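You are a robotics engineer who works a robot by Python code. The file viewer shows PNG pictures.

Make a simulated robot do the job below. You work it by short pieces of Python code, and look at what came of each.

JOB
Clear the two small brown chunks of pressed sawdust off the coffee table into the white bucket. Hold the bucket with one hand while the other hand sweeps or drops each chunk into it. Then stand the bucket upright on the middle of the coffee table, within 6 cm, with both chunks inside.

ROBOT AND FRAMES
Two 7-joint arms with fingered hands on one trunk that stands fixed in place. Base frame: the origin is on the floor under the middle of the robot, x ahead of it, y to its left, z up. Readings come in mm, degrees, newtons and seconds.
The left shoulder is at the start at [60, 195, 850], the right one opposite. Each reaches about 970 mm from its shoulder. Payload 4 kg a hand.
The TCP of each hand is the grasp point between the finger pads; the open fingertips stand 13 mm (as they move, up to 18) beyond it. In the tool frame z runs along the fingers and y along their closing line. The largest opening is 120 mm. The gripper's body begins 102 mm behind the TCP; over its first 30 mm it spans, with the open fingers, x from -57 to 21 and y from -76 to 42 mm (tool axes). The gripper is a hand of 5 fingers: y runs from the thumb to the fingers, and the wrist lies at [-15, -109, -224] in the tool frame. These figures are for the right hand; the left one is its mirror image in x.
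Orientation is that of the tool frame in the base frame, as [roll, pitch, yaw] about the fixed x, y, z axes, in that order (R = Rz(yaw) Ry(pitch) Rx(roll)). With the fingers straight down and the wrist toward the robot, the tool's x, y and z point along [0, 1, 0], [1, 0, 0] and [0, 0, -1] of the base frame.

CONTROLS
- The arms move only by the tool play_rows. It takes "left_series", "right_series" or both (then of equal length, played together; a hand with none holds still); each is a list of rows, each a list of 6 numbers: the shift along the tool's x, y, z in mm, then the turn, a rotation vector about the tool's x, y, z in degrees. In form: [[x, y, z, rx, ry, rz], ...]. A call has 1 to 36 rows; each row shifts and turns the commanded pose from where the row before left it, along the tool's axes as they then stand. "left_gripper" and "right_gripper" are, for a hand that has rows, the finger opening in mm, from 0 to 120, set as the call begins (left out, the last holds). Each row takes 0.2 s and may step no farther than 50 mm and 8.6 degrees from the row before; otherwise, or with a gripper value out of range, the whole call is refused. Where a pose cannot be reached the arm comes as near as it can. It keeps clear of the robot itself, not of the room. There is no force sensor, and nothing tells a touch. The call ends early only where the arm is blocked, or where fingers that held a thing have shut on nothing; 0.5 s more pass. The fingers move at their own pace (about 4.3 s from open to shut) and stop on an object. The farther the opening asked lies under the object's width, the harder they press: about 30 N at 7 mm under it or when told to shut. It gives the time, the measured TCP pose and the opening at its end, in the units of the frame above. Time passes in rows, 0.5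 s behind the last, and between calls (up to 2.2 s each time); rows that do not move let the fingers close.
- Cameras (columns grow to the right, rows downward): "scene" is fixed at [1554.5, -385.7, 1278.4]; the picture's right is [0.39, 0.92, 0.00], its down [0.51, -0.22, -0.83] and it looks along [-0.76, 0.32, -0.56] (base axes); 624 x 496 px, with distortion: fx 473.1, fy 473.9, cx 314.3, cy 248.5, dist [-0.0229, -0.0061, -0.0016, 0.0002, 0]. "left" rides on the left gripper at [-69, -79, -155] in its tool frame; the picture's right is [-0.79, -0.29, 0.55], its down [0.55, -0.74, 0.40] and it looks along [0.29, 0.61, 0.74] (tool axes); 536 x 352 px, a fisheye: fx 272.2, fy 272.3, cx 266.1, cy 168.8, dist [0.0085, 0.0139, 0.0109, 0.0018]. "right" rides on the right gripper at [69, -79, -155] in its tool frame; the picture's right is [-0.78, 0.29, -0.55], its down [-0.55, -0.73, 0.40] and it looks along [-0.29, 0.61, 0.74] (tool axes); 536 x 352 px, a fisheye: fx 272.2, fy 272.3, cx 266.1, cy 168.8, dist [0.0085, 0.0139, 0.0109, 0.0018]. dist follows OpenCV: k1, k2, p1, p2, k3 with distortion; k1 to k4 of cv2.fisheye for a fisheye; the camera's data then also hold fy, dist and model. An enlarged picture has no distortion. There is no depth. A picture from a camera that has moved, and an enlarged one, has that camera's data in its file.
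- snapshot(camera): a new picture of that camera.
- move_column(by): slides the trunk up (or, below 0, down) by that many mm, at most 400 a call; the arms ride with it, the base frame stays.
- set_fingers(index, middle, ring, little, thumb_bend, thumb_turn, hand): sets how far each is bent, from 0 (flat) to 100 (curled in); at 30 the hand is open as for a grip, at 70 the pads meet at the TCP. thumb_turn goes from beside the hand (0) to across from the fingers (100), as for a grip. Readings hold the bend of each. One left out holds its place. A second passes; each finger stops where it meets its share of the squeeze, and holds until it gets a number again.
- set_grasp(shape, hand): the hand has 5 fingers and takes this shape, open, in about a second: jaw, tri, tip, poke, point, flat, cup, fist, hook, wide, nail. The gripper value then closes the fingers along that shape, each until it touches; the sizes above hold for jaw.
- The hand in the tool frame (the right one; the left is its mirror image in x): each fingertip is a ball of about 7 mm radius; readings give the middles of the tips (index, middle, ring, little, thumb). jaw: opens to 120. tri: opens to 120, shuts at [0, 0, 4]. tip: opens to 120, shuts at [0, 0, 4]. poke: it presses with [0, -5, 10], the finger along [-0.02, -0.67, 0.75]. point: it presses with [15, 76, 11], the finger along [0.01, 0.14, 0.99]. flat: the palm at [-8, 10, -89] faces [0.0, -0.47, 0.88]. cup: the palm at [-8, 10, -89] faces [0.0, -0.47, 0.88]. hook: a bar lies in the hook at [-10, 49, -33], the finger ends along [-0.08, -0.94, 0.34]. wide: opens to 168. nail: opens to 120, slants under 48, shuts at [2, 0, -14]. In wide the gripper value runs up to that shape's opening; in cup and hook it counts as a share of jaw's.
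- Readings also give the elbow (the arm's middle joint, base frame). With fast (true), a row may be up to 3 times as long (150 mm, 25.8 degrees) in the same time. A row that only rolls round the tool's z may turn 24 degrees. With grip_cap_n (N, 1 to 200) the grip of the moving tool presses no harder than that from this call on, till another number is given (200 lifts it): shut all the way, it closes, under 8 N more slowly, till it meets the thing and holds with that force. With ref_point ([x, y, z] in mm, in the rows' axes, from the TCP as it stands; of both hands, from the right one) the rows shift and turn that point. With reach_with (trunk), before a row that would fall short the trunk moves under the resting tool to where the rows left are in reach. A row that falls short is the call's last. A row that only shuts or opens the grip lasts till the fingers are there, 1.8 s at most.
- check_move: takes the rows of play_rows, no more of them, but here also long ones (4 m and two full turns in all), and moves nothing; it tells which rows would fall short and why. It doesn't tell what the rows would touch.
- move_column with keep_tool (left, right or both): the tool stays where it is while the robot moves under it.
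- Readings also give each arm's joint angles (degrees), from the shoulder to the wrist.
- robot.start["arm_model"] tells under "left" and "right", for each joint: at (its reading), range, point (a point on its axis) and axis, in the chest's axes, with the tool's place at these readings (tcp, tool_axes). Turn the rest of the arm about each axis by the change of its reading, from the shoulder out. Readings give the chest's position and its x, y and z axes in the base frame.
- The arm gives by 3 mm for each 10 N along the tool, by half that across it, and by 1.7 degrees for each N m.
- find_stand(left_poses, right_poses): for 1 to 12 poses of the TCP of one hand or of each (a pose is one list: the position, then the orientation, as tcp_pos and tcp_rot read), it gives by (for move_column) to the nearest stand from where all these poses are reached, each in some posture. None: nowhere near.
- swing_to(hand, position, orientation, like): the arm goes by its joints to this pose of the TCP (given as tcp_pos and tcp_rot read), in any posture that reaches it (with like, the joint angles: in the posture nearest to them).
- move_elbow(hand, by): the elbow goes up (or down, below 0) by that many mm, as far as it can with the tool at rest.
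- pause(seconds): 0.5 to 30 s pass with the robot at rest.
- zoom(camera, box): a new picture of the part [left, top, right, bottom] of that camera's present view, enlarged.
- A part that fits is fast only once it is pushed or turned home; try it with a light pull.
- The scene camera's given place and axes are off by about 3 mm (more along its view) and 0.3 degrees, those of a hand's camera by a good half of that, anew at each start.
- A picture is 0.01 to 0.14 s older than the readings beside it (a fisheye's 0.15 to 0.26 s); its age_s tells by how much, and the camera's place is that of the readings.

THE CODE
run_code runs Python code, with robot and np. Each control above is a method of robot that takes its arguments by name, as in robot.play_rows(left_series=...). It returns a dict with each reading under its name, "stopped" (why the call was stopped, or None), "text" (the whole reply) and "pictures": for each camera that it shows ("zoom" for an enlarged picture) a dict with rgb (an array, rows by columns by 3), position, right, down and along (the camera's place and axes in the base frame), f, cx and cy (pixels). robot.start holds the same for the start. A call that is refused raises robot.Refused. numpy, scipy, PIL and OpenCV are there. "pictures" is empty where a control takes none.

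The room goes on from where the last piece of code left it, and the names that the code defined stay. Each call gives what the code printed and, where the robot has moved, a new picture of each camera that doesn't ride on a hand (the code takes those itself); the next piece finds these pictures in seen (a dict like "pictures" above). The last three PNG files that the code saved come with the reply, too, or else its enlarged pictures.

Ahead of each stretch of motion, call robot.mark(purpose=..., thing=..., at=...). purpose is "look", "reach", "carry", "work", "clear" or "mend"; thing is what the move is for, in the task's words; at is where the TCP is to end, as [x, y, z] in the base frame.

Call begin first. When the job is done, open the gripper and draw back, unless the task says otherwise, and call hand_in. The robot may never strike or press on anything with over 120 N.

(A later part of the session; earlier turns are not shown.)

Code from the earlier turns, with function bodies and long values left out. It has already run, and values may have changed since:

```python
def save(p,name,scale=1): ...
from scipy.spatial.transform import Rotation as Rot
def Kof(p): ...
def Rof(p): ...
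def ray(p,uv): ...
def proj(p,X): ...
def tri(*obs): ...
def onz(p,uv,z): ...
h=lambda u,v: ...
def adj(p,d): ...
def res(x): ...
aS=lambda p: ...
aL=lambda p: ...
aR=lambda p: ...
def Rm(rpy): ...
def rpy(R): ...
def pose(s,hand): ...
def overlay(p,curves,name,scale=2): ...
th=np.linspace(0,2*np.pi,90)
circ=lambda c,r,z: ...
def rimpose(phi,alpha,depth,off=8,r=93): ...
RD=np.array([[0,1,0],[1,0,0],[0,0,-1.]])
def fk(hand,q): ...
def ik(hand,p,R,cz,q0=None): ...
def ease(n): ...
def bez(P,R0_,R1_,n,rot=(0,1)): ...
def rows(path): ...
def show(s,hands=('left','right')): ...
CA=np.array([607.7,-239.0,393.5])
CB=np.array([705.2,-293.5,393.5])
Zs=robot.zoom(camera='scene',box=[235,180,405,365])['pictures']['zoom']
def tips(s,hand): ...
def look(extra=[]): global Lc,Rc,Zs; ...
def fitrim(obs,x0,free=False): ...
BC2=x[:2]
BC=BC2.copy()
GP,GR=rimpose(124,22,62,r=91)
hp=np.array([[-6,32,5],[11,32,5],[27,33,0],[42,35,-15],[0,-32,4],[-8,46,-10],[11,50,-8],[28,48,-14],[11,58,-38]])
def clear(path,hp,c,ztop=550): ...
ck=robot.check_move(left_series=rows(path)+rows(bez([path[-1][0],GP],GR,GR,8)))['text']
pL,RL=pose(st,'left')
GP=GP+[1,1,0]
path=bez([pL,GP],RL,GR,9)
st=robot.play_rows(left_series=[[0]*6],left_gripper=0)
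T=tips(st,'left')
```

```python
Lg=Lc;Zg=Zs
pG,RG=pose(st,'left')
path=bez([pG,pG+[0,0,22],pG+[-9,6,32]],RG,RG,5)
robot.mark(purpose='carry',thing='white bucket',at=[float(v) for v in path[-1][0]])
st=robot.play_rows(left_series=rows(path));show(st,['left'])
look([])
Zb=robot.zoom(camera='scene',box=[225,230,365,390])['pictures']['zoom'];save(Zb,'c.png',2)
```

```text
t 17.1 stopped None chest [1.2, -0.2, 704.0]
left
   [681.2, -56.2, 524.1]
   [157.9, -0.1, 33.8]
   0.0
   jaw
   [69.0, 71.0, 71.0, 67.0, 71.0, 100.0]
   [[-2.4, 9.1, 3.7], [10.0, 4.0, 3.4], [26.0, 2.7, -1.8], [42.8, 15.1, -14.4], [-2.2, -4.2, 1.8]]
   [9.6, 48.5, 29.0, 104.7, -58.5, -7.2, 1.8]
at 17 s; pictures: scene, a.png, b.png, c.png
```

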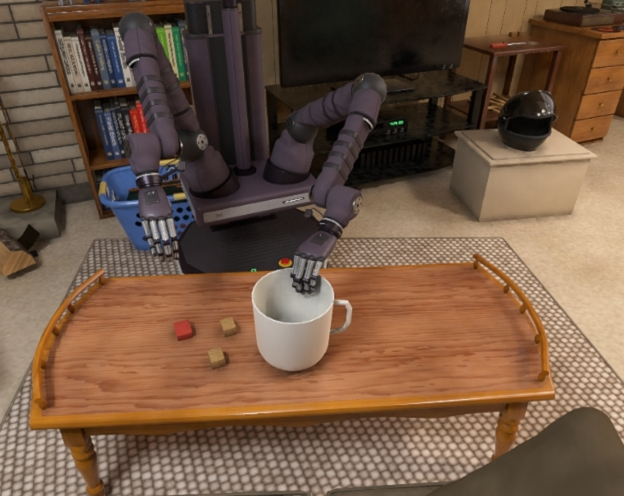

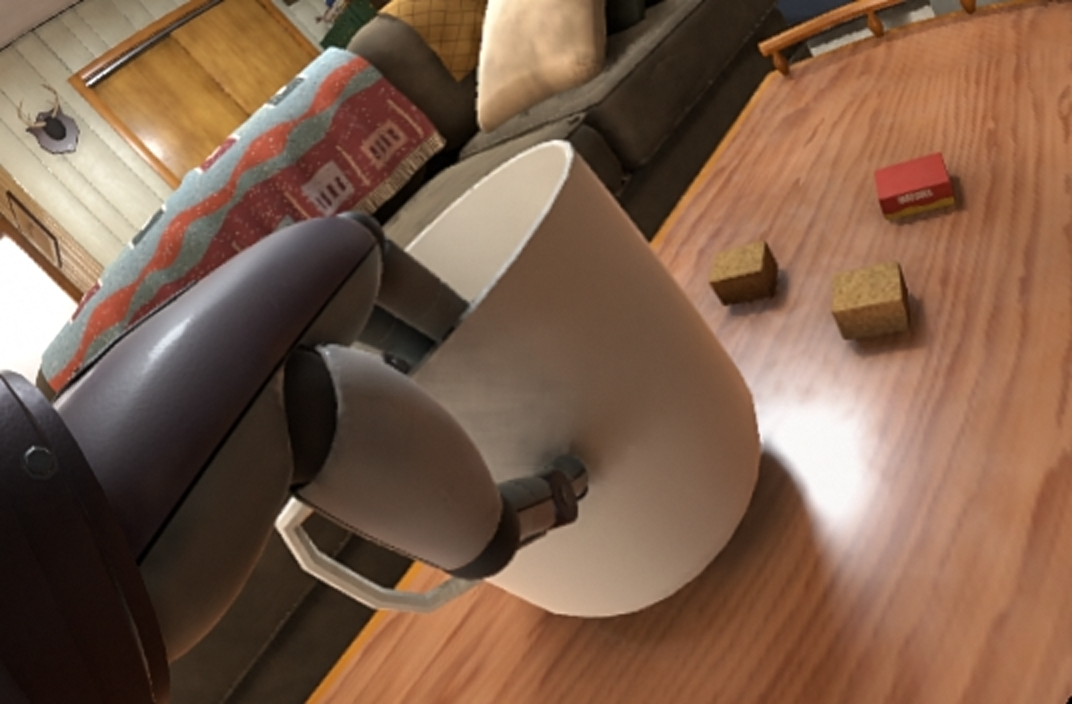

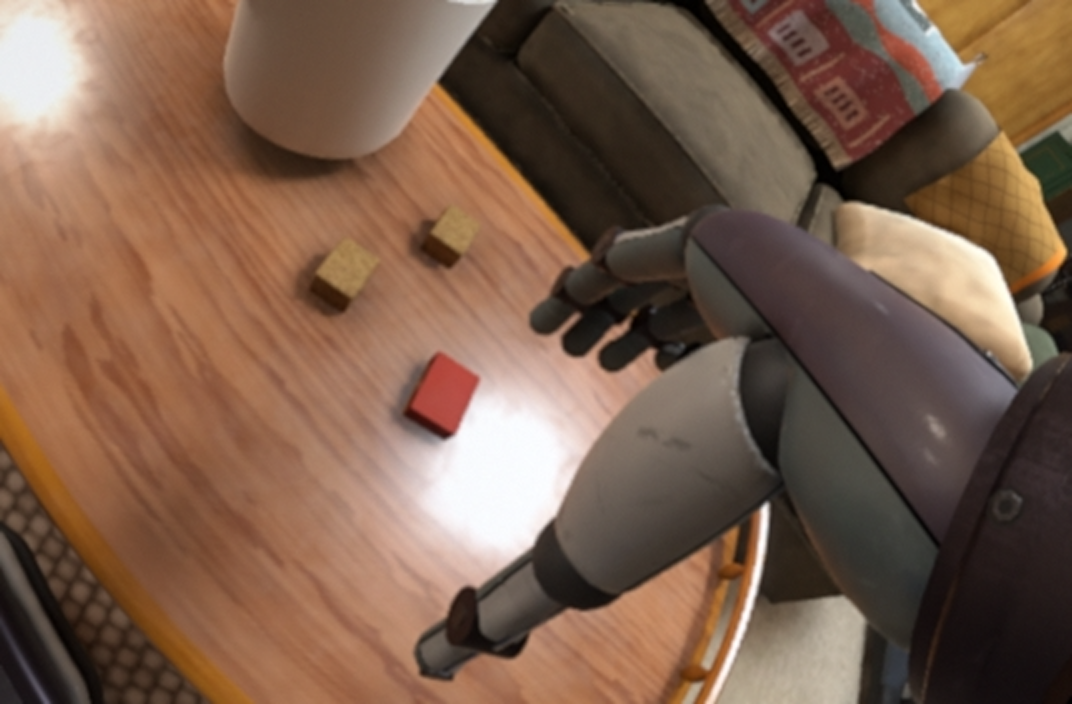

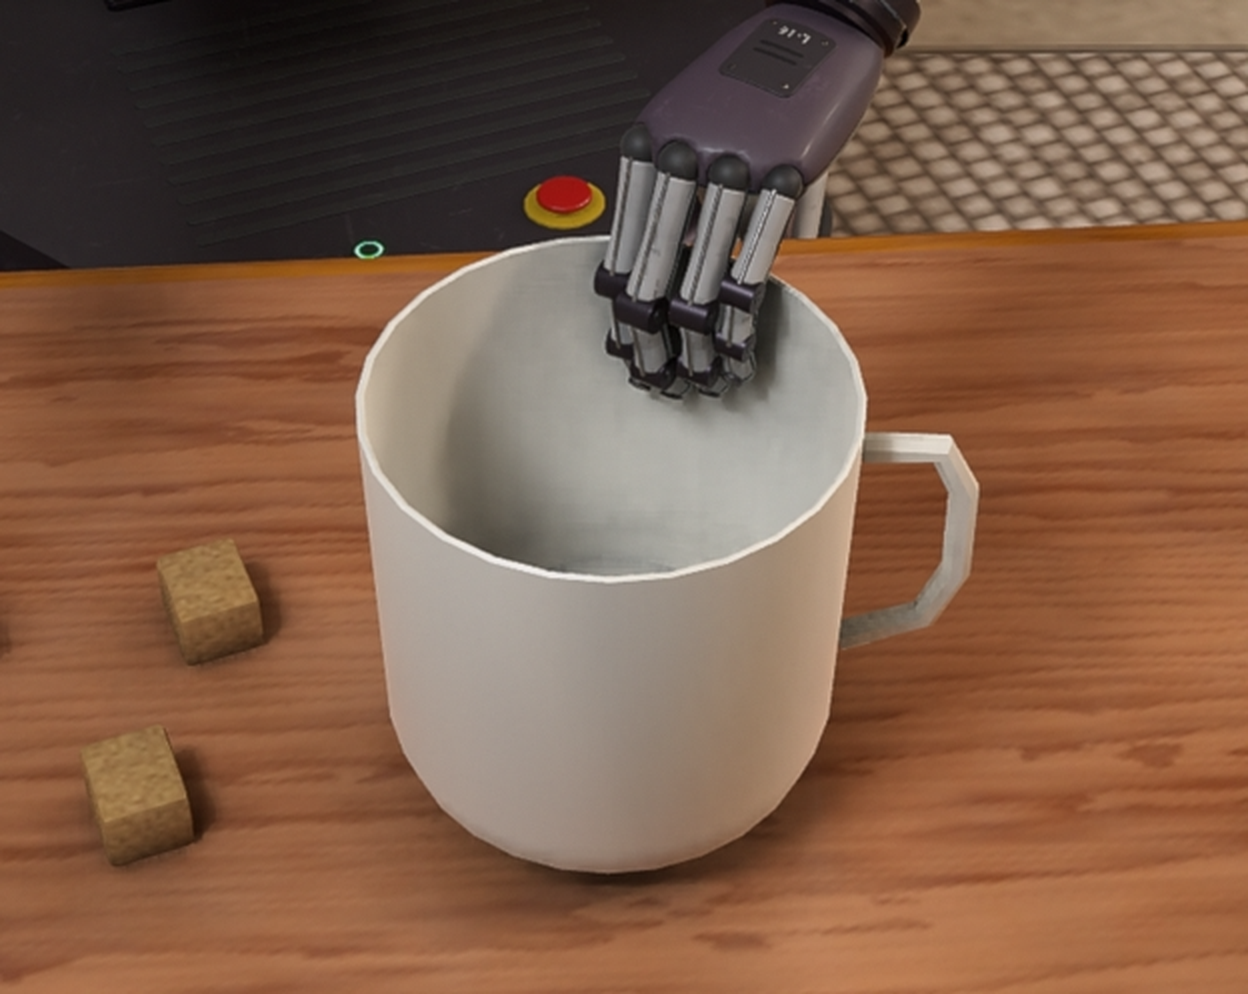

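```python
rs=[h(*q) for q in [(356,397),(366,359),(389,323),(421,291),(463,266),(512,248),(567,238),(604,237),(792,284),(829,316),(854,352),(866,392),(865,433),(848,474),(818,512),(778,545),(727,568),(671,580),(611,583),(550,577),(494,562),(445,539),(405,509),(375,474),(359,436)]]
rl=[h(*q) for q in [(407,248),(450,205),(495,169),(530,149),(555,140),(569,142),(574,155),(569,180),(553,213),(526,252),(494,290),(470,316)]]
x2,e=fitrim([(aS(Zb),rs),(aL(Lc),rl)],[750,-110,580],True);print(x2[:3],np.degrees(x2[3:]),e)
x2,e=fitrim([(aS(Zb),rs),(Lc,rl)],[750,-110,580],True);print(x2[:3],np.degrees(x2[3:]),e)
n=np.r_[x2[3:],1];n/=np.linalg.norm(n)
pL,RL=pose(st,'left')
cT=RL.T@(x2[:3]-pL);nT=RL.T@n
print('base centre',x2[:3]-168*n)
def circ3(c,n,r):
    a=np.cross(n,[1,0,0]);a/=np.linalg.norm(a);b=np.cross(n,a);return c+r*(np.outer(np.cos(th),a)+np.outer(np.sin(th),b))
X,e=tri((aS(Zb),h(962,488)),(Lc,h(314,558)));d=X-(x2[:3]-47*n);print(X,e,np.linalg.norm(d),np.degrees(np.arctan2(d[1],d[0])))
overlay(aS(Zb),[circ3(x2[:3],n,95.2),circ3(x2[:3]-140*n,n,90)],'a.png');overlay(Lc,[circ3(x2[:3],n,95.2),circ3(x2[:3]-140*n,n,90)],'b.png')
```

```text
[ 755.1 -104.   577.3] [3.6 1. ] 0.575554993295724
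[ 754.9 -103.9  577. ] [3.6 1. ] 0.4905090345915224
base centre [ 744.3 -106.9  409.4]
[805.   13.4 530.3] [5.3 5.3] 129.53024097386043 65.80967232179637
at 17 s; pictures: a.png, b.png
```

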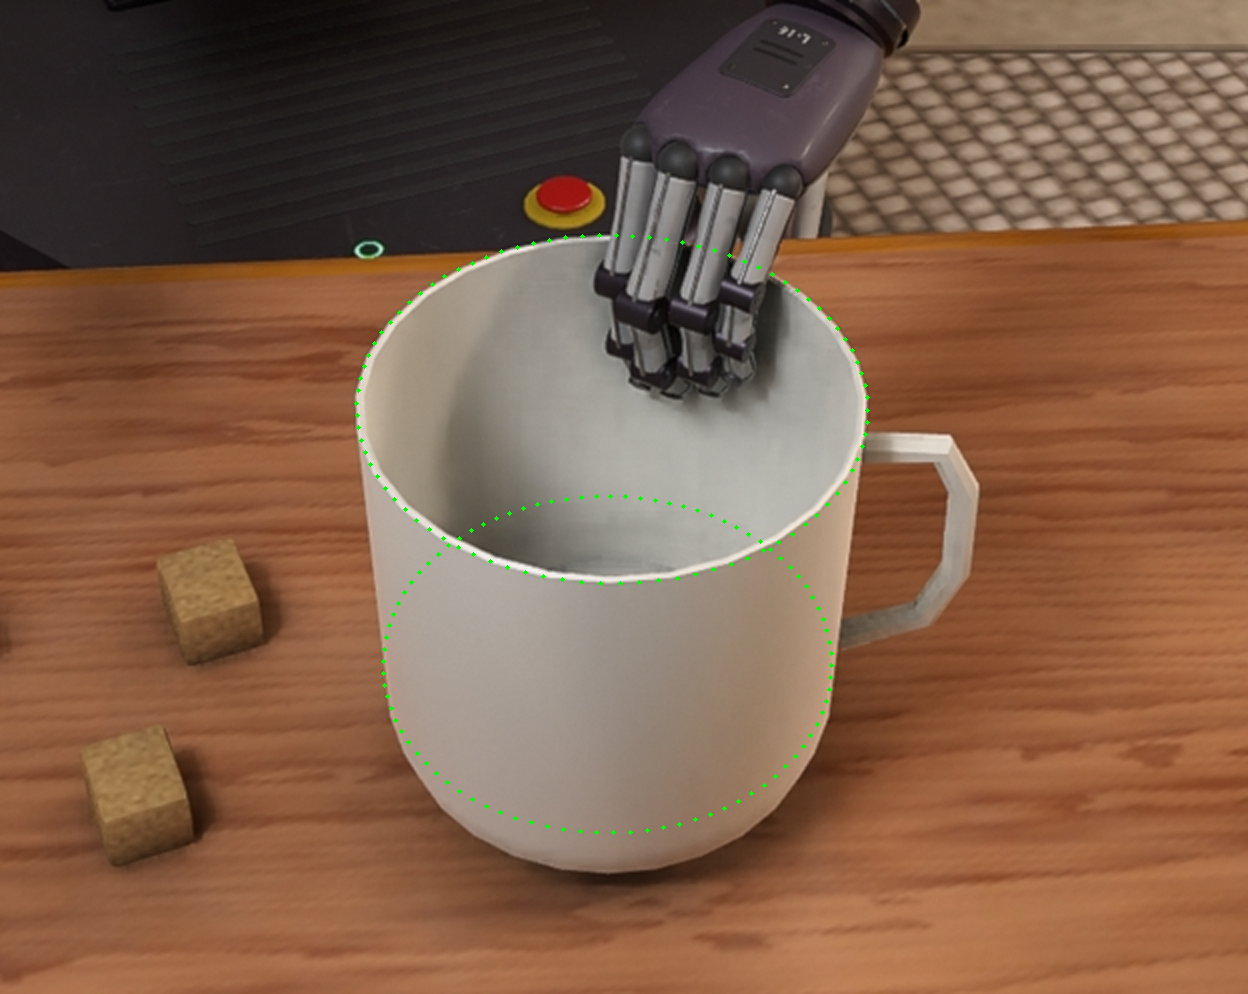

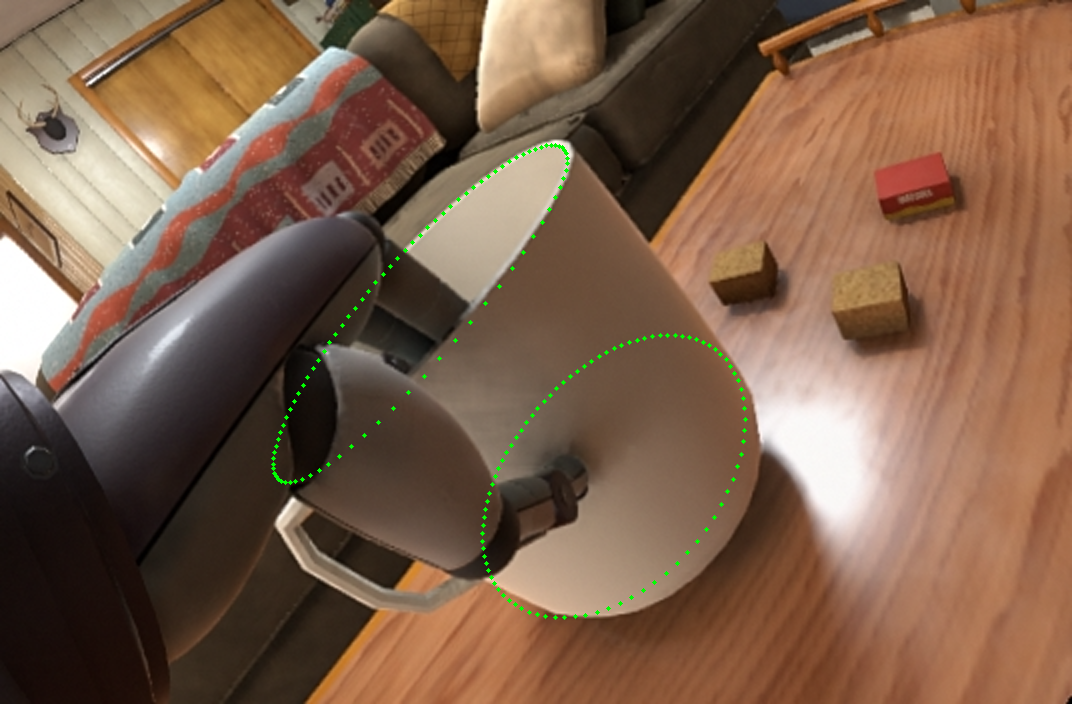

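```python
MID=np.array([665.2,-68.2])
def level(n): 
    ax=np.cross(n,[0,0,1.]);return Rot.from_rotvec(ax/np.linalg.norm(ax)*np.arcsin(np.linalg.norm(ax))).as_matrix()
RH=Rot.from_euler('z',-13,degrees=True).as_matrix()@level(n)@RL
pH=np.r_[MID+[4,4],576]-RH@cT
robot.mark(purpose='reach',thing='nearer brown chunk of pressed sawdust',at=[float(v) for v in CA])
st=robot.set_grasp(shape='tri',hand='right')
pL,RL=pose(st,'left');pR,RR=pose(st,'right')
pathL=bez([pL,pH],RL,RH,11)
pathR=bez([pR,CA+[-25,-12,140],CA+[0,2,62]],RR,RD,11)
ck=robot.check_move(left_series=rows(pathL),right_series=rows(pathR))['text'];print(ck,pH,rpy(RH))
if ck.startswith('every row'):
    st=robot.play_rows(left_series=rows(pathL),right_series=rows(pathR),right_gripper=66);show(st)
    def box(c,z=406): return np.array([[c[0]+a*21.2,c[1]+b*16.6,z] for a in(-1,1) for b in(-1,1)])
    pL,RL=pose(st,'left')
    look([circ3(pL+RL@cT,RL@nT,95.2),box(CA),box(CB),box(CA,381)])
```

```text
every row is in reach
left fingertips at the last pose, as now bent (base frame): [[611.0, -11.0, 519.0], [623.0, -3.0, 518.0], [637.0, 7.0, 524.0], [652.0, 10.0, 541.0], [609.0, 1.0, 516.0]]
right fingertips at the last pose, as now bent (base frame): [[675.0, -228.0, 450.0], [675.0, -245.0, 450.0], [598.0, -260.0, 518.0], [596.0, -274.0, 522.0], [541.0, -236.0, 453.0]] [611.7  -1.  519.4] [156.7  -3.6  20.8]
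t 22.0 stopped None chest [2.0, 0.9, 705.4]
left
   [612.2, -1.4, 521.0]
   [156.6, -3.2, 20.9]
   0.0
   jaw
   [70.0, 71.0, 72.0, 70.0, 70.0, 100.0]
   [[-4.3, 8.6, 3.8], [10.0, 4.0, 3.4], [26.2, 2.0, -2.1], [43.7, 12.0, -15.5], [-1.1, -4.3, 3.1]]
   [45.8, 62.4, 66.4, 116.5, -72.0, 16.1, -15.9]
right
   [607.4, -236.6, 454.7]
   [-180.0, 0.0, 90.0]
   66.5
   tri
   [48.0, 48.0, 95.0, 96.0, 48.0, 100.0]
   [[9.2, 40.2, 5.2], [-8.8, 39.9, 5.3], [-24.1, -9.7, -66.4], [-38.3, -10.9, -73.2], [0.1, -41.1, 4.5]]
   [129.7, -77.6, 104.5, 124.5, -51.3, -48.4, 79.2]
at 22 s; pictures: scene, a.png, b.png, c.png
```

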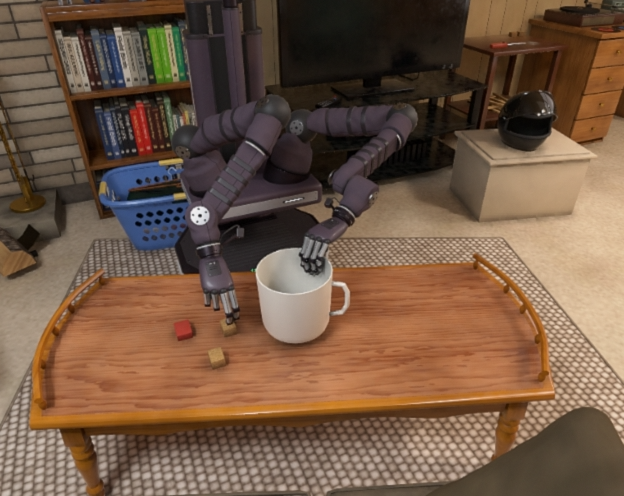

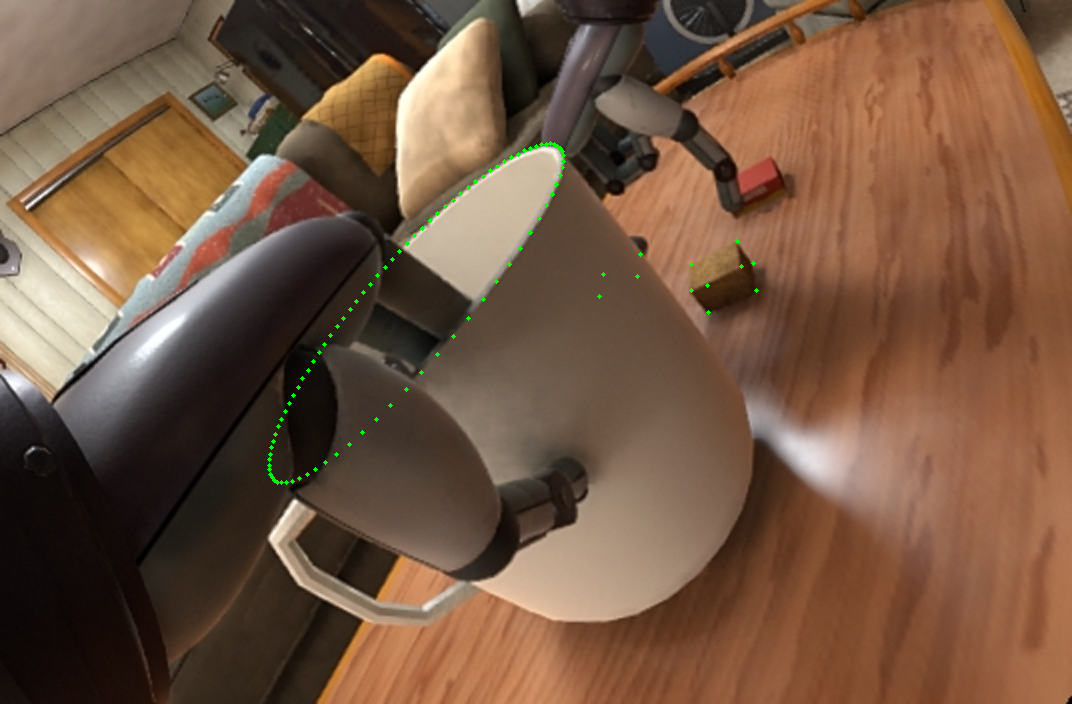

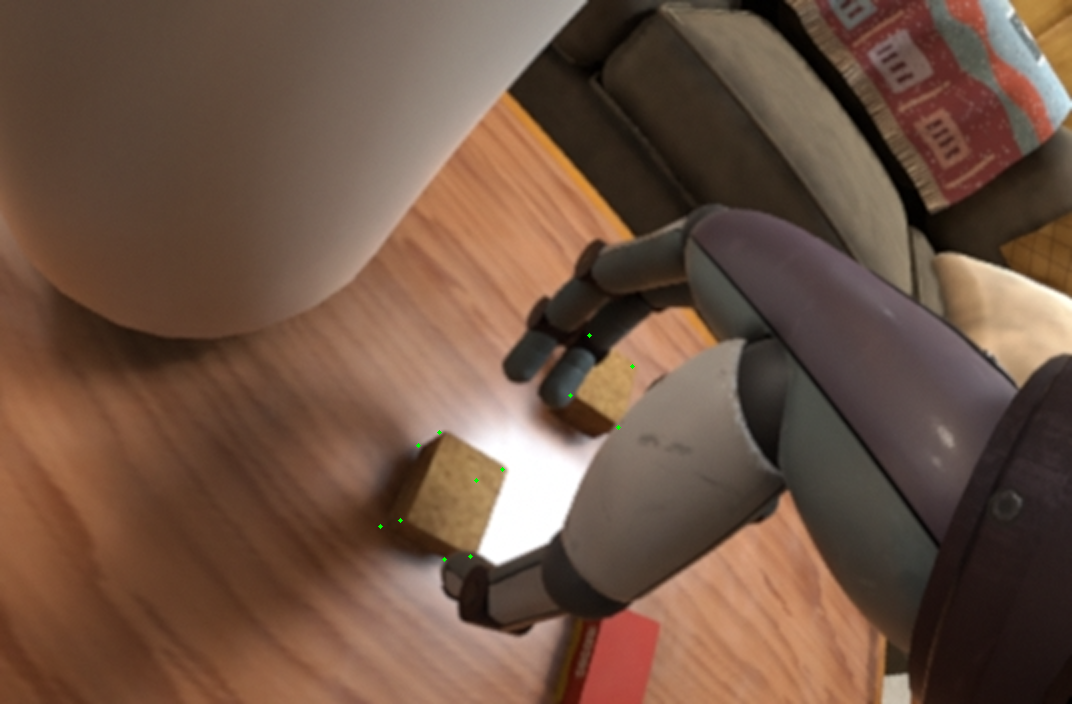

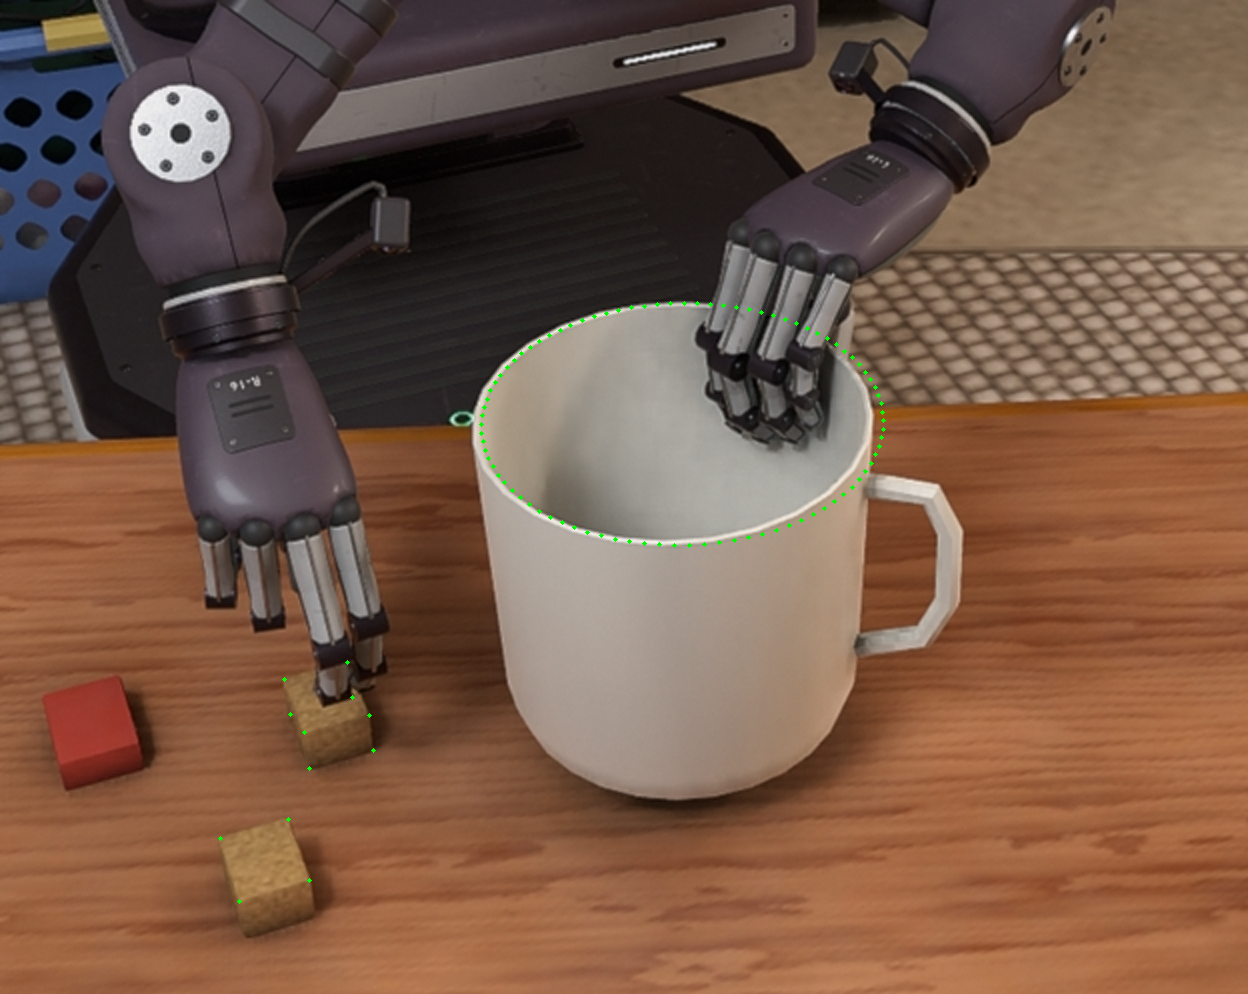

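```python
print(st['text'])
pR,RR=pose(st,'right')
GA=CA+[0,-0.5,4];GB=CB+[0,-0.5,4]
RDrop=Rm([180,0,105]);DP=np.array([672,-92,560.])
def wp(*L): return rows([(np.array(p,float),R) for p,R in L])
print(robot.check_move(right_series=wp((pR,RR),(GA,RD)))['text'])
print(robot.check_move(right_series=wp((pR,RR),(GA,RD),(GA+[0,0,220],RD),(DP+[0,0,60],RDrop),(DP,RDrop),(DP+[0,0,60],RDrop),(GB+[0,0,200],RD),(GB,RD)))['text'])
q=np.clip(st['right_joint angles'],-128.9,128.9)
for cz in (705,650,600):
    for p,R in ((GA,RD),(DP+[0,0,60],RDrop),(DP,RDrop),(GB,RD)):
        print(cz,p,*ik('right',p,R,cz,q))
```

```text
time: 22.0
left_tcp_pos: [612.2, -1.4, 521.0]
left_tcp_rot: [156.6, -3.2, 20.9]
left_grip_width: 0.0
left_shape: jaw
left_bend: [70.0, 71.0, 72.0, 70.0, 70.0, 100.0]
left_fingertips: [[-4.3, 8.6, 3.8], [10.0, 4.0, 3.4], [26.2, 2.0, -2.1], [43.7, 12.0, -15.5], [-1.1, -4.3, 3.1]]
left_joint angles: [45.8, 62.4, 66.4, 116.5, -72.0, 16.1, -15.9]
left_elbow: [308.9, 437.7, 774.1]
right_tcp_pos: [607.4, -236.6, 454.7]
right_tcp_rot: [-180.0, 0.0, 90.0]
right_grip_width: 66.5
right_shape: tri
right_bend: [48.0, 48.0, 95.0, 96.0, 48.0, 100.0]
right_fingertips: [[9.2, 40.2, 5.2], [-8.8, 39.9, 5.3], [-24.1, -9.7, -66.4], [-38.3, -10.9, -73.2], [0.1, -41.1, 4.5]]
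right_joint angles: [129.7, -77.6, 104.5, 124.5, -51.3, -48.4, 79.2]
right_elbow: [309.7, 11.6, 847.8]
left joints allow a turn about the tool's z of: [170.0, 0.0]
right joints allow a turn about the tool's z of: [50.0, 0.0]
trunk travel left (down, up): [-122.0, 468.0]
chest position: [2.0, 0.9, 705.4]
chest axes: [[1.0, 0.0, -0.0025], [0.0, 1.0, -0.0007], [0.0025, 0.0007, 1.0]]
right hand would fall short: row 1 (row 1: joint 1, 2 at its end (1 is at the shoulder); short by 47.0 mm and 0.0 degrees; another posture of the arm reaches the last pose; with reach_with the robot looks for a place from which the rows are in reach)
right fingertips at the last pose, as now bent (base frame): [[648.0, -230.0, 392.0], [648.0, -248.0, 392.0], [598.0, -263.0, 463.0], [597.0, -277.0, 470.0], [567.0, -239.0, 393.0]]
right hand would fall short: row 1, 2, 6, 7 (row 1: joint 1, 2 at its end (1 is at the shoulder); short by 47.0 mm and 0.0 degrees; another posture of the arm reaches the last pose; with reach_with the robot looks for a place from which the rows are in reach)
right fingertips at the last pose, as now bent (base frame): [[746.0, -285.0, 393.0], [746.0, -303.0, 393.0], [696.0, -318.0, 464.0], [695.0, -332.0, 471.0], [665.0, -294.0, 394.0]]
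705 [ 607.7 -239.5  397.5] [129.  -84.  109.1 124.7 -41.3 -47.2  76.6] 22.91775373107446 [307.9  33.  809.6]
705 [672. -92. 620.] [118.  -63.2  96.6 106.8 -91.6 -45.9 106.9] 0.006022509331109668 [240.3  -1.4 935.9]
705 [672. -92. 560.] [120.9 -65.5 103.7 109.6 -81.6 -41.3  97.9] 0.00578785351604985 [257.    2.2 918.9]
705 [ 705.2 -294.   397.5] [129.  -84.  106.4 117.1 -44.  -37.8  81.2] 101.06974419560204 [308.2  32.  811. ]
650 [ 607.7 -239.5  397.5] [129.  -84.  100.  124.4 -51.9 -54.3  84.5] 1.739154353082243 [308.7  29.7 759.5]
650 [672. -92. 620.] [116.2 -62.1  90.2 102.5 -98.8 -51.7 114.1] 0.006332897915251145 [230.   -3.6 890.2]
650 [672. -92. 560.] [118.2 -63.3  97.2 107.1 -90.9 -45.5 106.2] 0.005997631345307062 [241.5  -1.2 879.8]
650 [ 705.2 -294.   397.5] [129.  -84.   99.2 116.6 -52.7 -43.3  88.7] 81.61949476669055 [308.7  29.4 760. ]
600 [ 607.7 -239.5  397.5] [127.5 -64.2 103.6 125.1 -62.  -40.1  79.5] 0.005713324211826892 [283.5 -25.9 811.7]
600 [672. -92. 620.] [ 115.6  -61.5   84.9   97.3 -103.5  -57.5  119.8] 0.006741424790075613 [225.8  -6.9 845.6]
600 [672. -92. 560.] [116.4 -62.3  91.3 103.4 -97.6 -50.5 112.9] 0.006270159645825951 [231.5  -3.2 838.8]
600 [ 705.2 -294.   397.5] [129.  -79.8  94.6 115.5 -61.3 -45.5  92.7] 68.36204266645828 [306.6  16.7 735.7]
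at 22 s; pictures: scene
```

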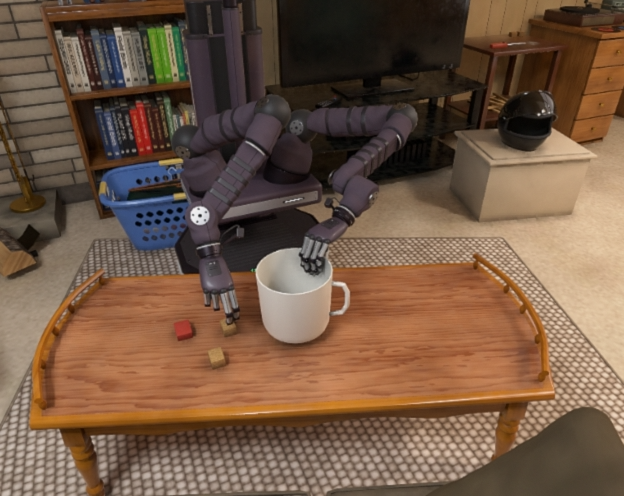

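```python
q=np.clip(st['right_joint angles'],-128.9,128.9)
def lean(roll,pitch,yaw): return Rot.from_euler('z',yaw,degrees=True).as_matrix()@RD@Rot.from_euler('yx',[roll,pitch],degrees=True).as_matrix()
for cz in (648,590):
    for r_,p_,y_ in ((-10,0,0),(-20,0,0),(-25,0,0),(-15,0,-10),(-15,-10,-10),(-20,0,-10),(0,-15,0)):
        R=lean(r_,p_,y_);qq,e,el=ik('right',GB,R,cz,q)
        print(cz,(r_,p_,y_),qq,round(e,1),'cam',GB+R@[69,-79,-155])
# joint-linear swings
qd=ik('right',DP+[0,0,70],RDrop,648,q)[0]
for q0 in ([0,40,0,105,-60,10,50],[40,45,35,105,-110,25,75],[60,55,55,105,-125,45,80]):
    qb,e,el=ik('right',GB+[0,0,120],RD,648,np.array(q0,float))
    P=np.array([fk('right',qd+(qb-qd)*t)[0]+[0,0,648] for t in np.linspace(0,1,9)]);print(qb,e);print(P)
```

```text
648 (-10, 0, 0) [129.  -84.  100.5 114.2 -54.  -35.7  84.8] 60.5 cam [ 626.2 -199.1  538.2]
648 (-20, 0, 0) [129.  -84.  103.  111.7 -53.6 -26.6  79.7] 42.9 cam [ 626.2 -176.1  519.6]
648 (-25, 0, 0) [129.  -84.  104.7 110.3 -52.4 -21.4  76.2] 35.6 cam [ 626.2 -166.   508.8]
648 (-15, 0, -10) [129.  -84.  101.5 111.5 -61.6 -25.6  97.3] 46.6 cam [ 645.9 -175.1  529.4]
648 (-15, -10, -10) [129.  -84.  107.5 111.5 -30.7 -21.5  71.8] 32.8 cam [ 624.6 -171.4  513.6]
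648 (-20, 0, -10) [129.  -84.  102.4 110.1 -64.8 -21.2  97.8] 40.6 cam [ 647.9 -164.2  519.6]
648 (0, -15, 0) [129.  -84.  105.  119.2 -27.2 -44.8  69.9] 69.3 cam [ 588.8 -225.   526.8]
590 (-10, 0, 0) [129.  -80.9  94.  112.7 -64.9 -39.9  91.8] 45.0 cam [ 626.2 -199.1  538.2]
590 (-20, 0, 0) [129.  -84.   93.9 110.1 -67.2 -34.1  91.5] 25.8 cam [ 626.2 -176.1  519.6]
590 (-25, 0, 0) [129.  -84.   95.1 108.8 -68.9 -29.3  90.8] 17.2 cam [ 626.2 -166.   508.8]
590 (-15, 0, -10) [129.  -83.8  92.6 109.6 -74.2 -33.4 107.9] 30.6 cam [ 645.9 -175.1  529.4]
590 (-15, -10, -10) [129.  -84.   98.1 111.6 -49.9 -28.1  89. ] 11.8 cam [ 624.6 -171.4  513.6]
590 (-20, 0, -10) [129.  -84.   93.1 108.  -79.  -29.7 110. ] 23.8 cam [ 647.9 -164.2  519.6]
590 (0, -15, 0) [129.  -82.9  97.6 119.1 -36.8 -49.1  77.5] 50.4 cam [ 588.8 -225.   526.8]
[  7.7  30.2   5.   99.2 -56.1  19.   37.8] 0.00207237424611989
[[ 672.   -92.   630. ]
 [ 679.6  -99.   818.6]
 [ 653.2 -153.6  964.1]
 [ 629.6 -244.4 1035.7]
 [ 634.6 -337.9 1023.2]
 [ 668.7 -396.7  937.9]
 [ 709.  -400.3  805.1]
 [ 726.5 -356.4  655.6]
 [ 705.2 -294.   517.5]]
[ 40.   37.8  46.3 101.1 -85.3  35.2  51.7] 0.002799734184179858
[[ 672.   -92.   630. ]
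 [ 687.5 -109.1  772.6]
 [ 681.4 -158.2  884.5]
 [ 671.8 -230.9  945.3]
 [ 673.2 -307.5  945.3]
 [ 689.2 -364.2  886.7]
 [ 711.2 -382.   782.6]
 [ 722.1 -355.3  652.6]
 [ 705.2 -294.   517.5]]
[ 51.4  49.8  66.5 101.  -96.9  49.5  51.3] 0.0022461024963620476
[[ 672.   -92.   630. ]
 [ 691.1 -114.   760.4]
 [ 691.  -165.1  862.5]
 [ 685.8 -237.   918. ]
 [ 687.3 -311.5  917.3]
 [ 699.2 -366.8  862.2]
 [ 715.3 -384.9  764.7]
 [ 722.1 -358.6  643.2]
 [ 705.2 -294.   517.5]]
at 22 s; pictures: none, as the robot has not moved
```

```python
robot.mark(purpose='reach',thing='nearer brown chunk of pressed sawdust',at=[607.4,-237.,398.])
st=robot.move_column(by=-56,keep_tool='left');show(st)
pL,RL=pose(st,'left');pR,RR=pose(st,'right')
look([circ3(pL+RL@cT,RL@nT,95.2),box(CA),box(CB)])
Zr=robot.zoom(camera='right',box=[200,140,340,330])['pictures']['zoom'];save(Zr,'b.png',2)
print(robot.check_move(right_series=wp((pR,RR),(GA,RD)))['text'])
```

```text
t 23.4 stopped None chest [1.2, 0.5, 649.4]
left
   [612.3, -1.2, 521.2]
   [156.8, -3.3, 20.9]
   0.0
   jaw
   [70.0, 71.0, 71.0, 69.0, 70.0, 100.0]
   [[-5.2, 7.9, 3.8], [10.9, 5.5, 4.1], [28.3, 2.0, -1.8], [42.6, 12.0, -16.0], [0.8, -6.0, 2.7]]
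   [46.7, 59.6, 73.9, 116.0, -66.5, 21.8, -16.2]
right
   [607.8, -236.4, 400.2]
   [-180.0, 0.1, 90.0]
   66.5
   tri
   [48.0, 48.0, 95.0, 96.0, 48.0, 100.0]
   [[9.2, 40.2, 5.2], [-8.8, 39.9, 5.3], [-24.1, -9.7, -66.4], [-38.3, -10.9, -73.2], [0.1, -41.1, 4.5]]
   [129.5, -77.3, 104.3, 124.6, -51.6, -48.3, 79.3]
every row is in reach
right fingertips at the last pose, as now bent (base frame): [[648.0, -230.0, 391.0], [648.0, -248.0, 391.0], [598.0, -263.0, 462.0], [597.0, -277.0, 469.0], [567.0, -239.0, 392.0]]
at 23 s; pictures: scene, a.png, c.png, b.png
```

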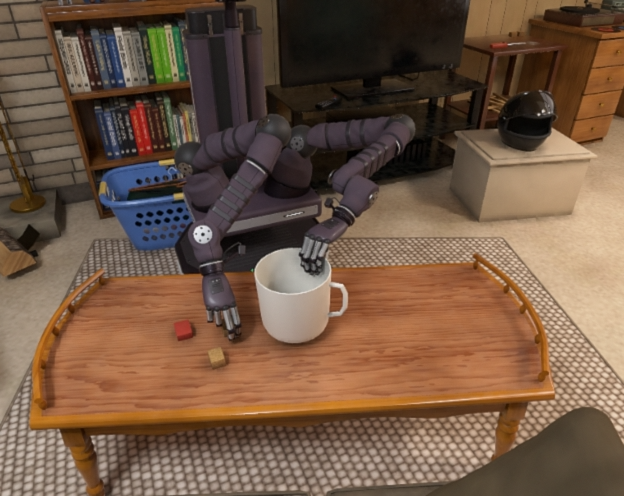

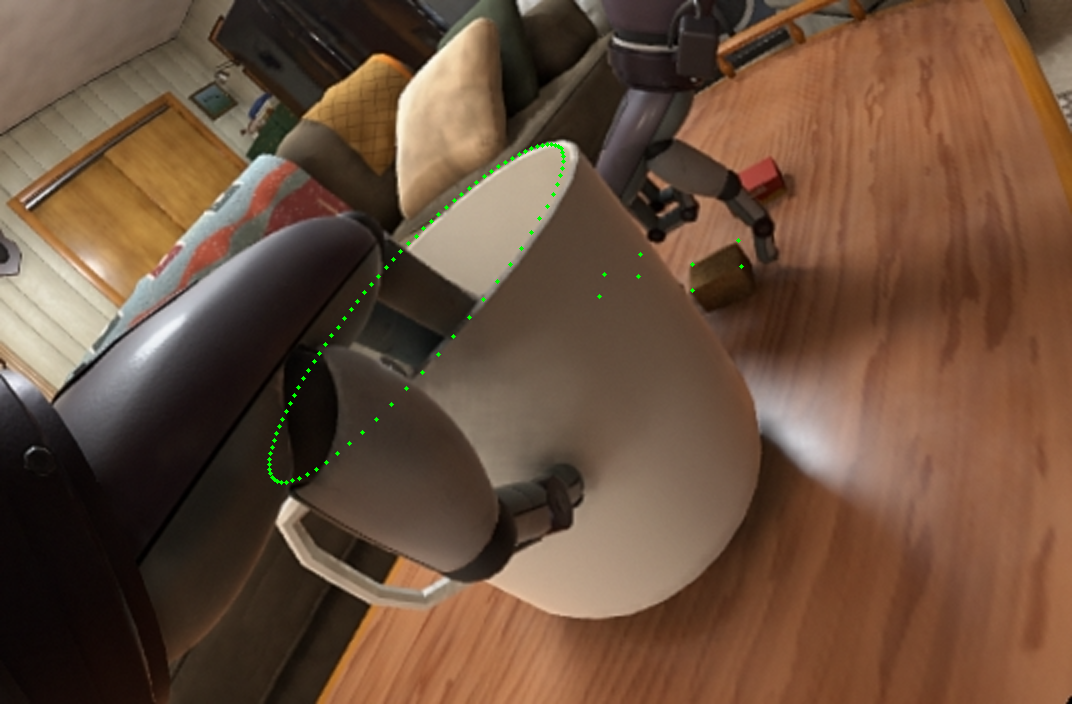

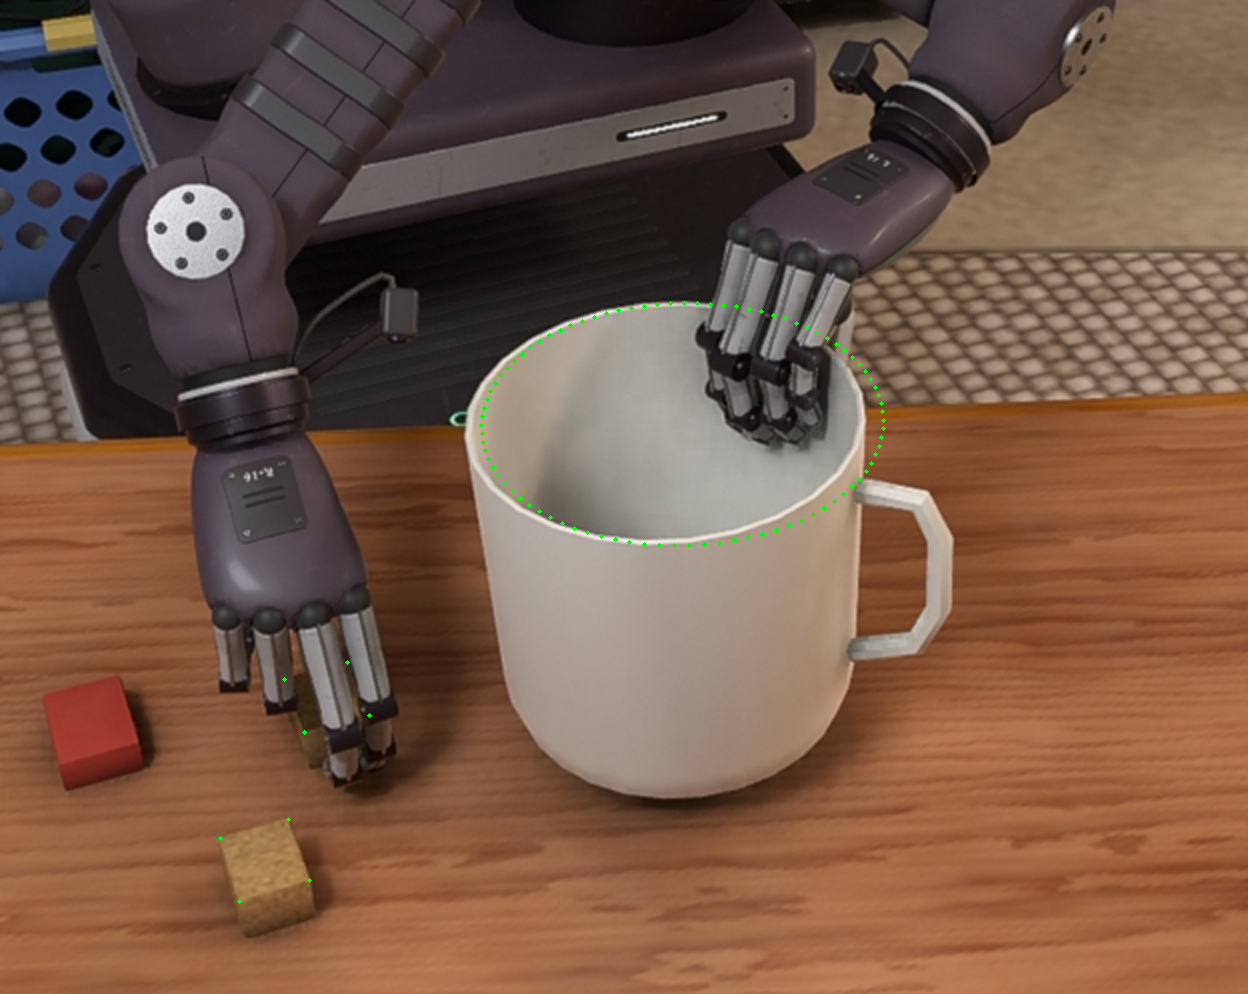

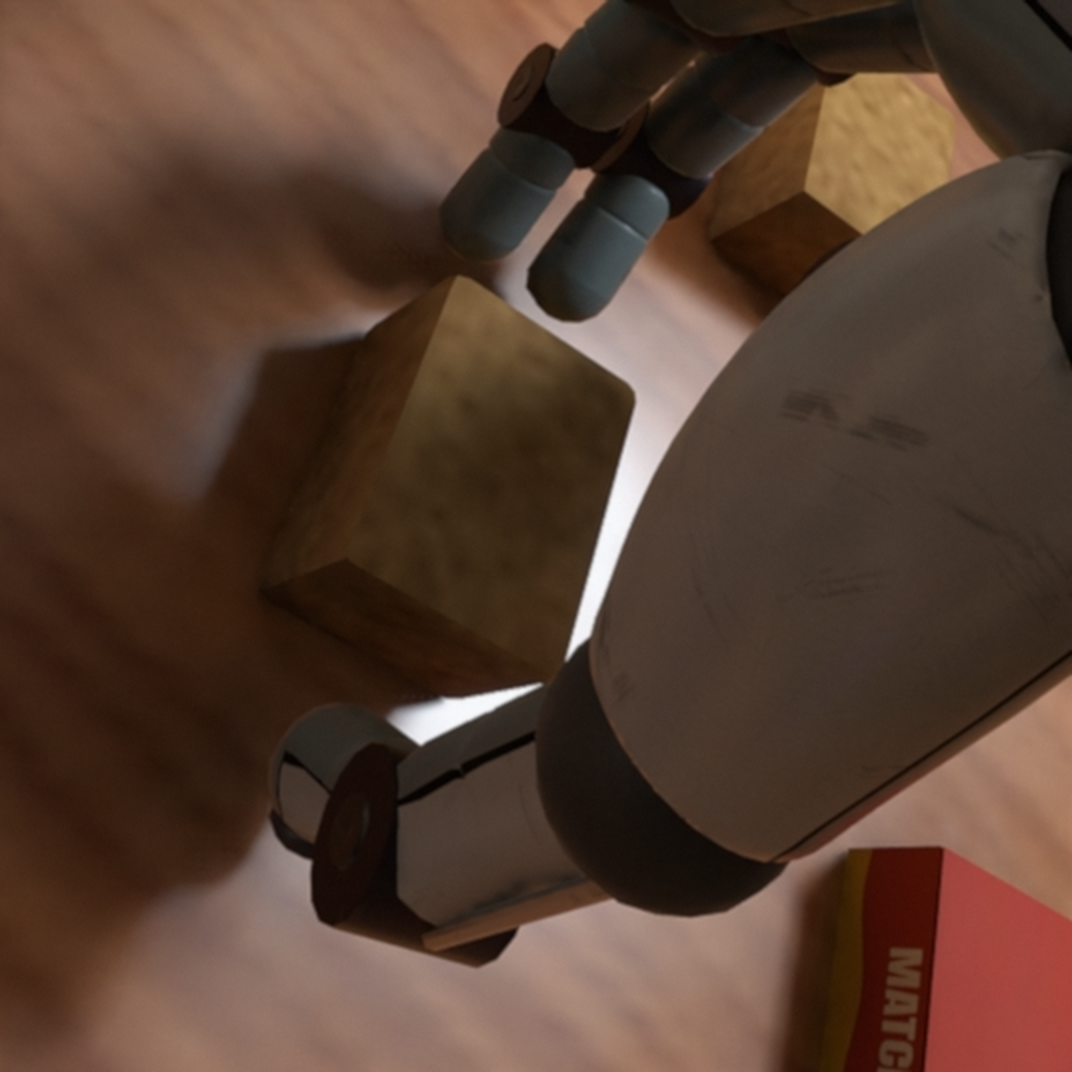

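```python
cs=np.array([onz(aR(Zr),h(*q),406) for q in ((457,274),(637,394),(562,682),(346,558))]);print(cs,cs.mean(0))
tgt=np.array([607.8,-238.5,398.5])
st=robot.play_rows(right_series=wp((pR,RR),(tgt,RR))+[[0]*6]*4,right_gripper=20,grip_cap_n=12);show(st)
pL,RL=pose(st,'left');pR,RR=pose(st,'right')
look([circ3(pL+RL@cT,RL@nT,95.2)])
DP=np.array([667,-95,572.])
path=bez([pR,pR+[0,4,190],pR+[0,0,265],DP+[-8,-22,150],DP],RR,RDrop,16,rot=(0.35,0.95))
print(np.array([p for p,_ in path]))
hpR=np.array([[17,21,17],[-17,21,17],[17,-21,17],[-17,-21,17],[12,45,-10],[16,50,-40],[0,-45,-20],[-45,15,-50],[69,-79,-155]])
print(clear(path,hpR,np.array([666,-71]),578))
print(robot.check_move(right_series=rows(path))['text'])
```

```text
[[ 630.4 -221.   406. ]
 [ 630.3 -254.2  406. ]
 [ 587.6 -255.   406. ]
 [ 587.7 -221.4  406. ]] [ 609.  -237.9  406. ]
t 25.0 stopped None chest [1.2, 0.5, 649.7]
left
   [612.1, -1.3, 520.7]
   [156.8, -3.3, 20.8]
   0.0
   jaw
   [70.0, 71.0, 71.0, 69.0, 70.0, 100.0]
   [[-5.9, 7.8, 3.5], [10.9, 5.5, 4.1], [26.8, 2.9, -2.1], [42.6, 12.0, -16.0], [0.8, -6.0, 2.7]]
   [46.7, 59.7, 73.8, 116.0, -66.5, 21.7, -16.2]
right
   [608.2, -238.9, 396.3]
   [-180.0, 0.1, 90.0]
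   37.4
   tri
   [58.0, 59.0, 100.0, 100.0, 58.0, 100.0]
   [[9.1, 23.6, 4.5], [-8.1, 23.4, 5.4], [-24.4, -7.9, -74.8], [-37.6, -8.0, -81.1], [0.7, -31.1, 2.7]]
   [129.6, -80.2, 102.9, 124.4, -51.2, -50.8, 81.0]
[[ 608.2 -238.9  396.3]
 [ 608.2 -238.7  405.8]
 [ 608.2 -238.4  421.2]
 [ 608.3 -237.9  442.2]
 [ 608.4 -237.2  468.1]
 [ 608.9 -235.8  498.3]
 [ 609.9 -233.1  531.7]
 [ 612.2 -227.6  567. ]
 [ 616.5 -217.5  602.3]
 [ 624.  -199.9  633.8]
 [ 635.2 -173.2  654.3]
 [ 647.8 -142.8  654.5]
 [ 657.1 -120.   637.6]
 [ 662.4 -107.   615.9]
 [ 665.1 -100.   596.3]
 [ 666.4  -96.6  581.4]
 [ 667.   -95.   572. ]]
[48.5 48.3 48.  47.6 46.8 45.4 42.6 39.5 28.8 33.1 50.1 49.8 36.6 28.8 30.  33.4 30.5]
every row is in reach
right fingertips at the last pose, as now bent (base frame): [[688.0, -80.0, 568.0], [692.0, -96.0, 568.0], [665.0, -120.0, 649.0], [669.0, -133.0, 655.0], [637.0, -102.0, 569.0]]
at 25 s; pictures: scene, a.png, b.png, c.png
```

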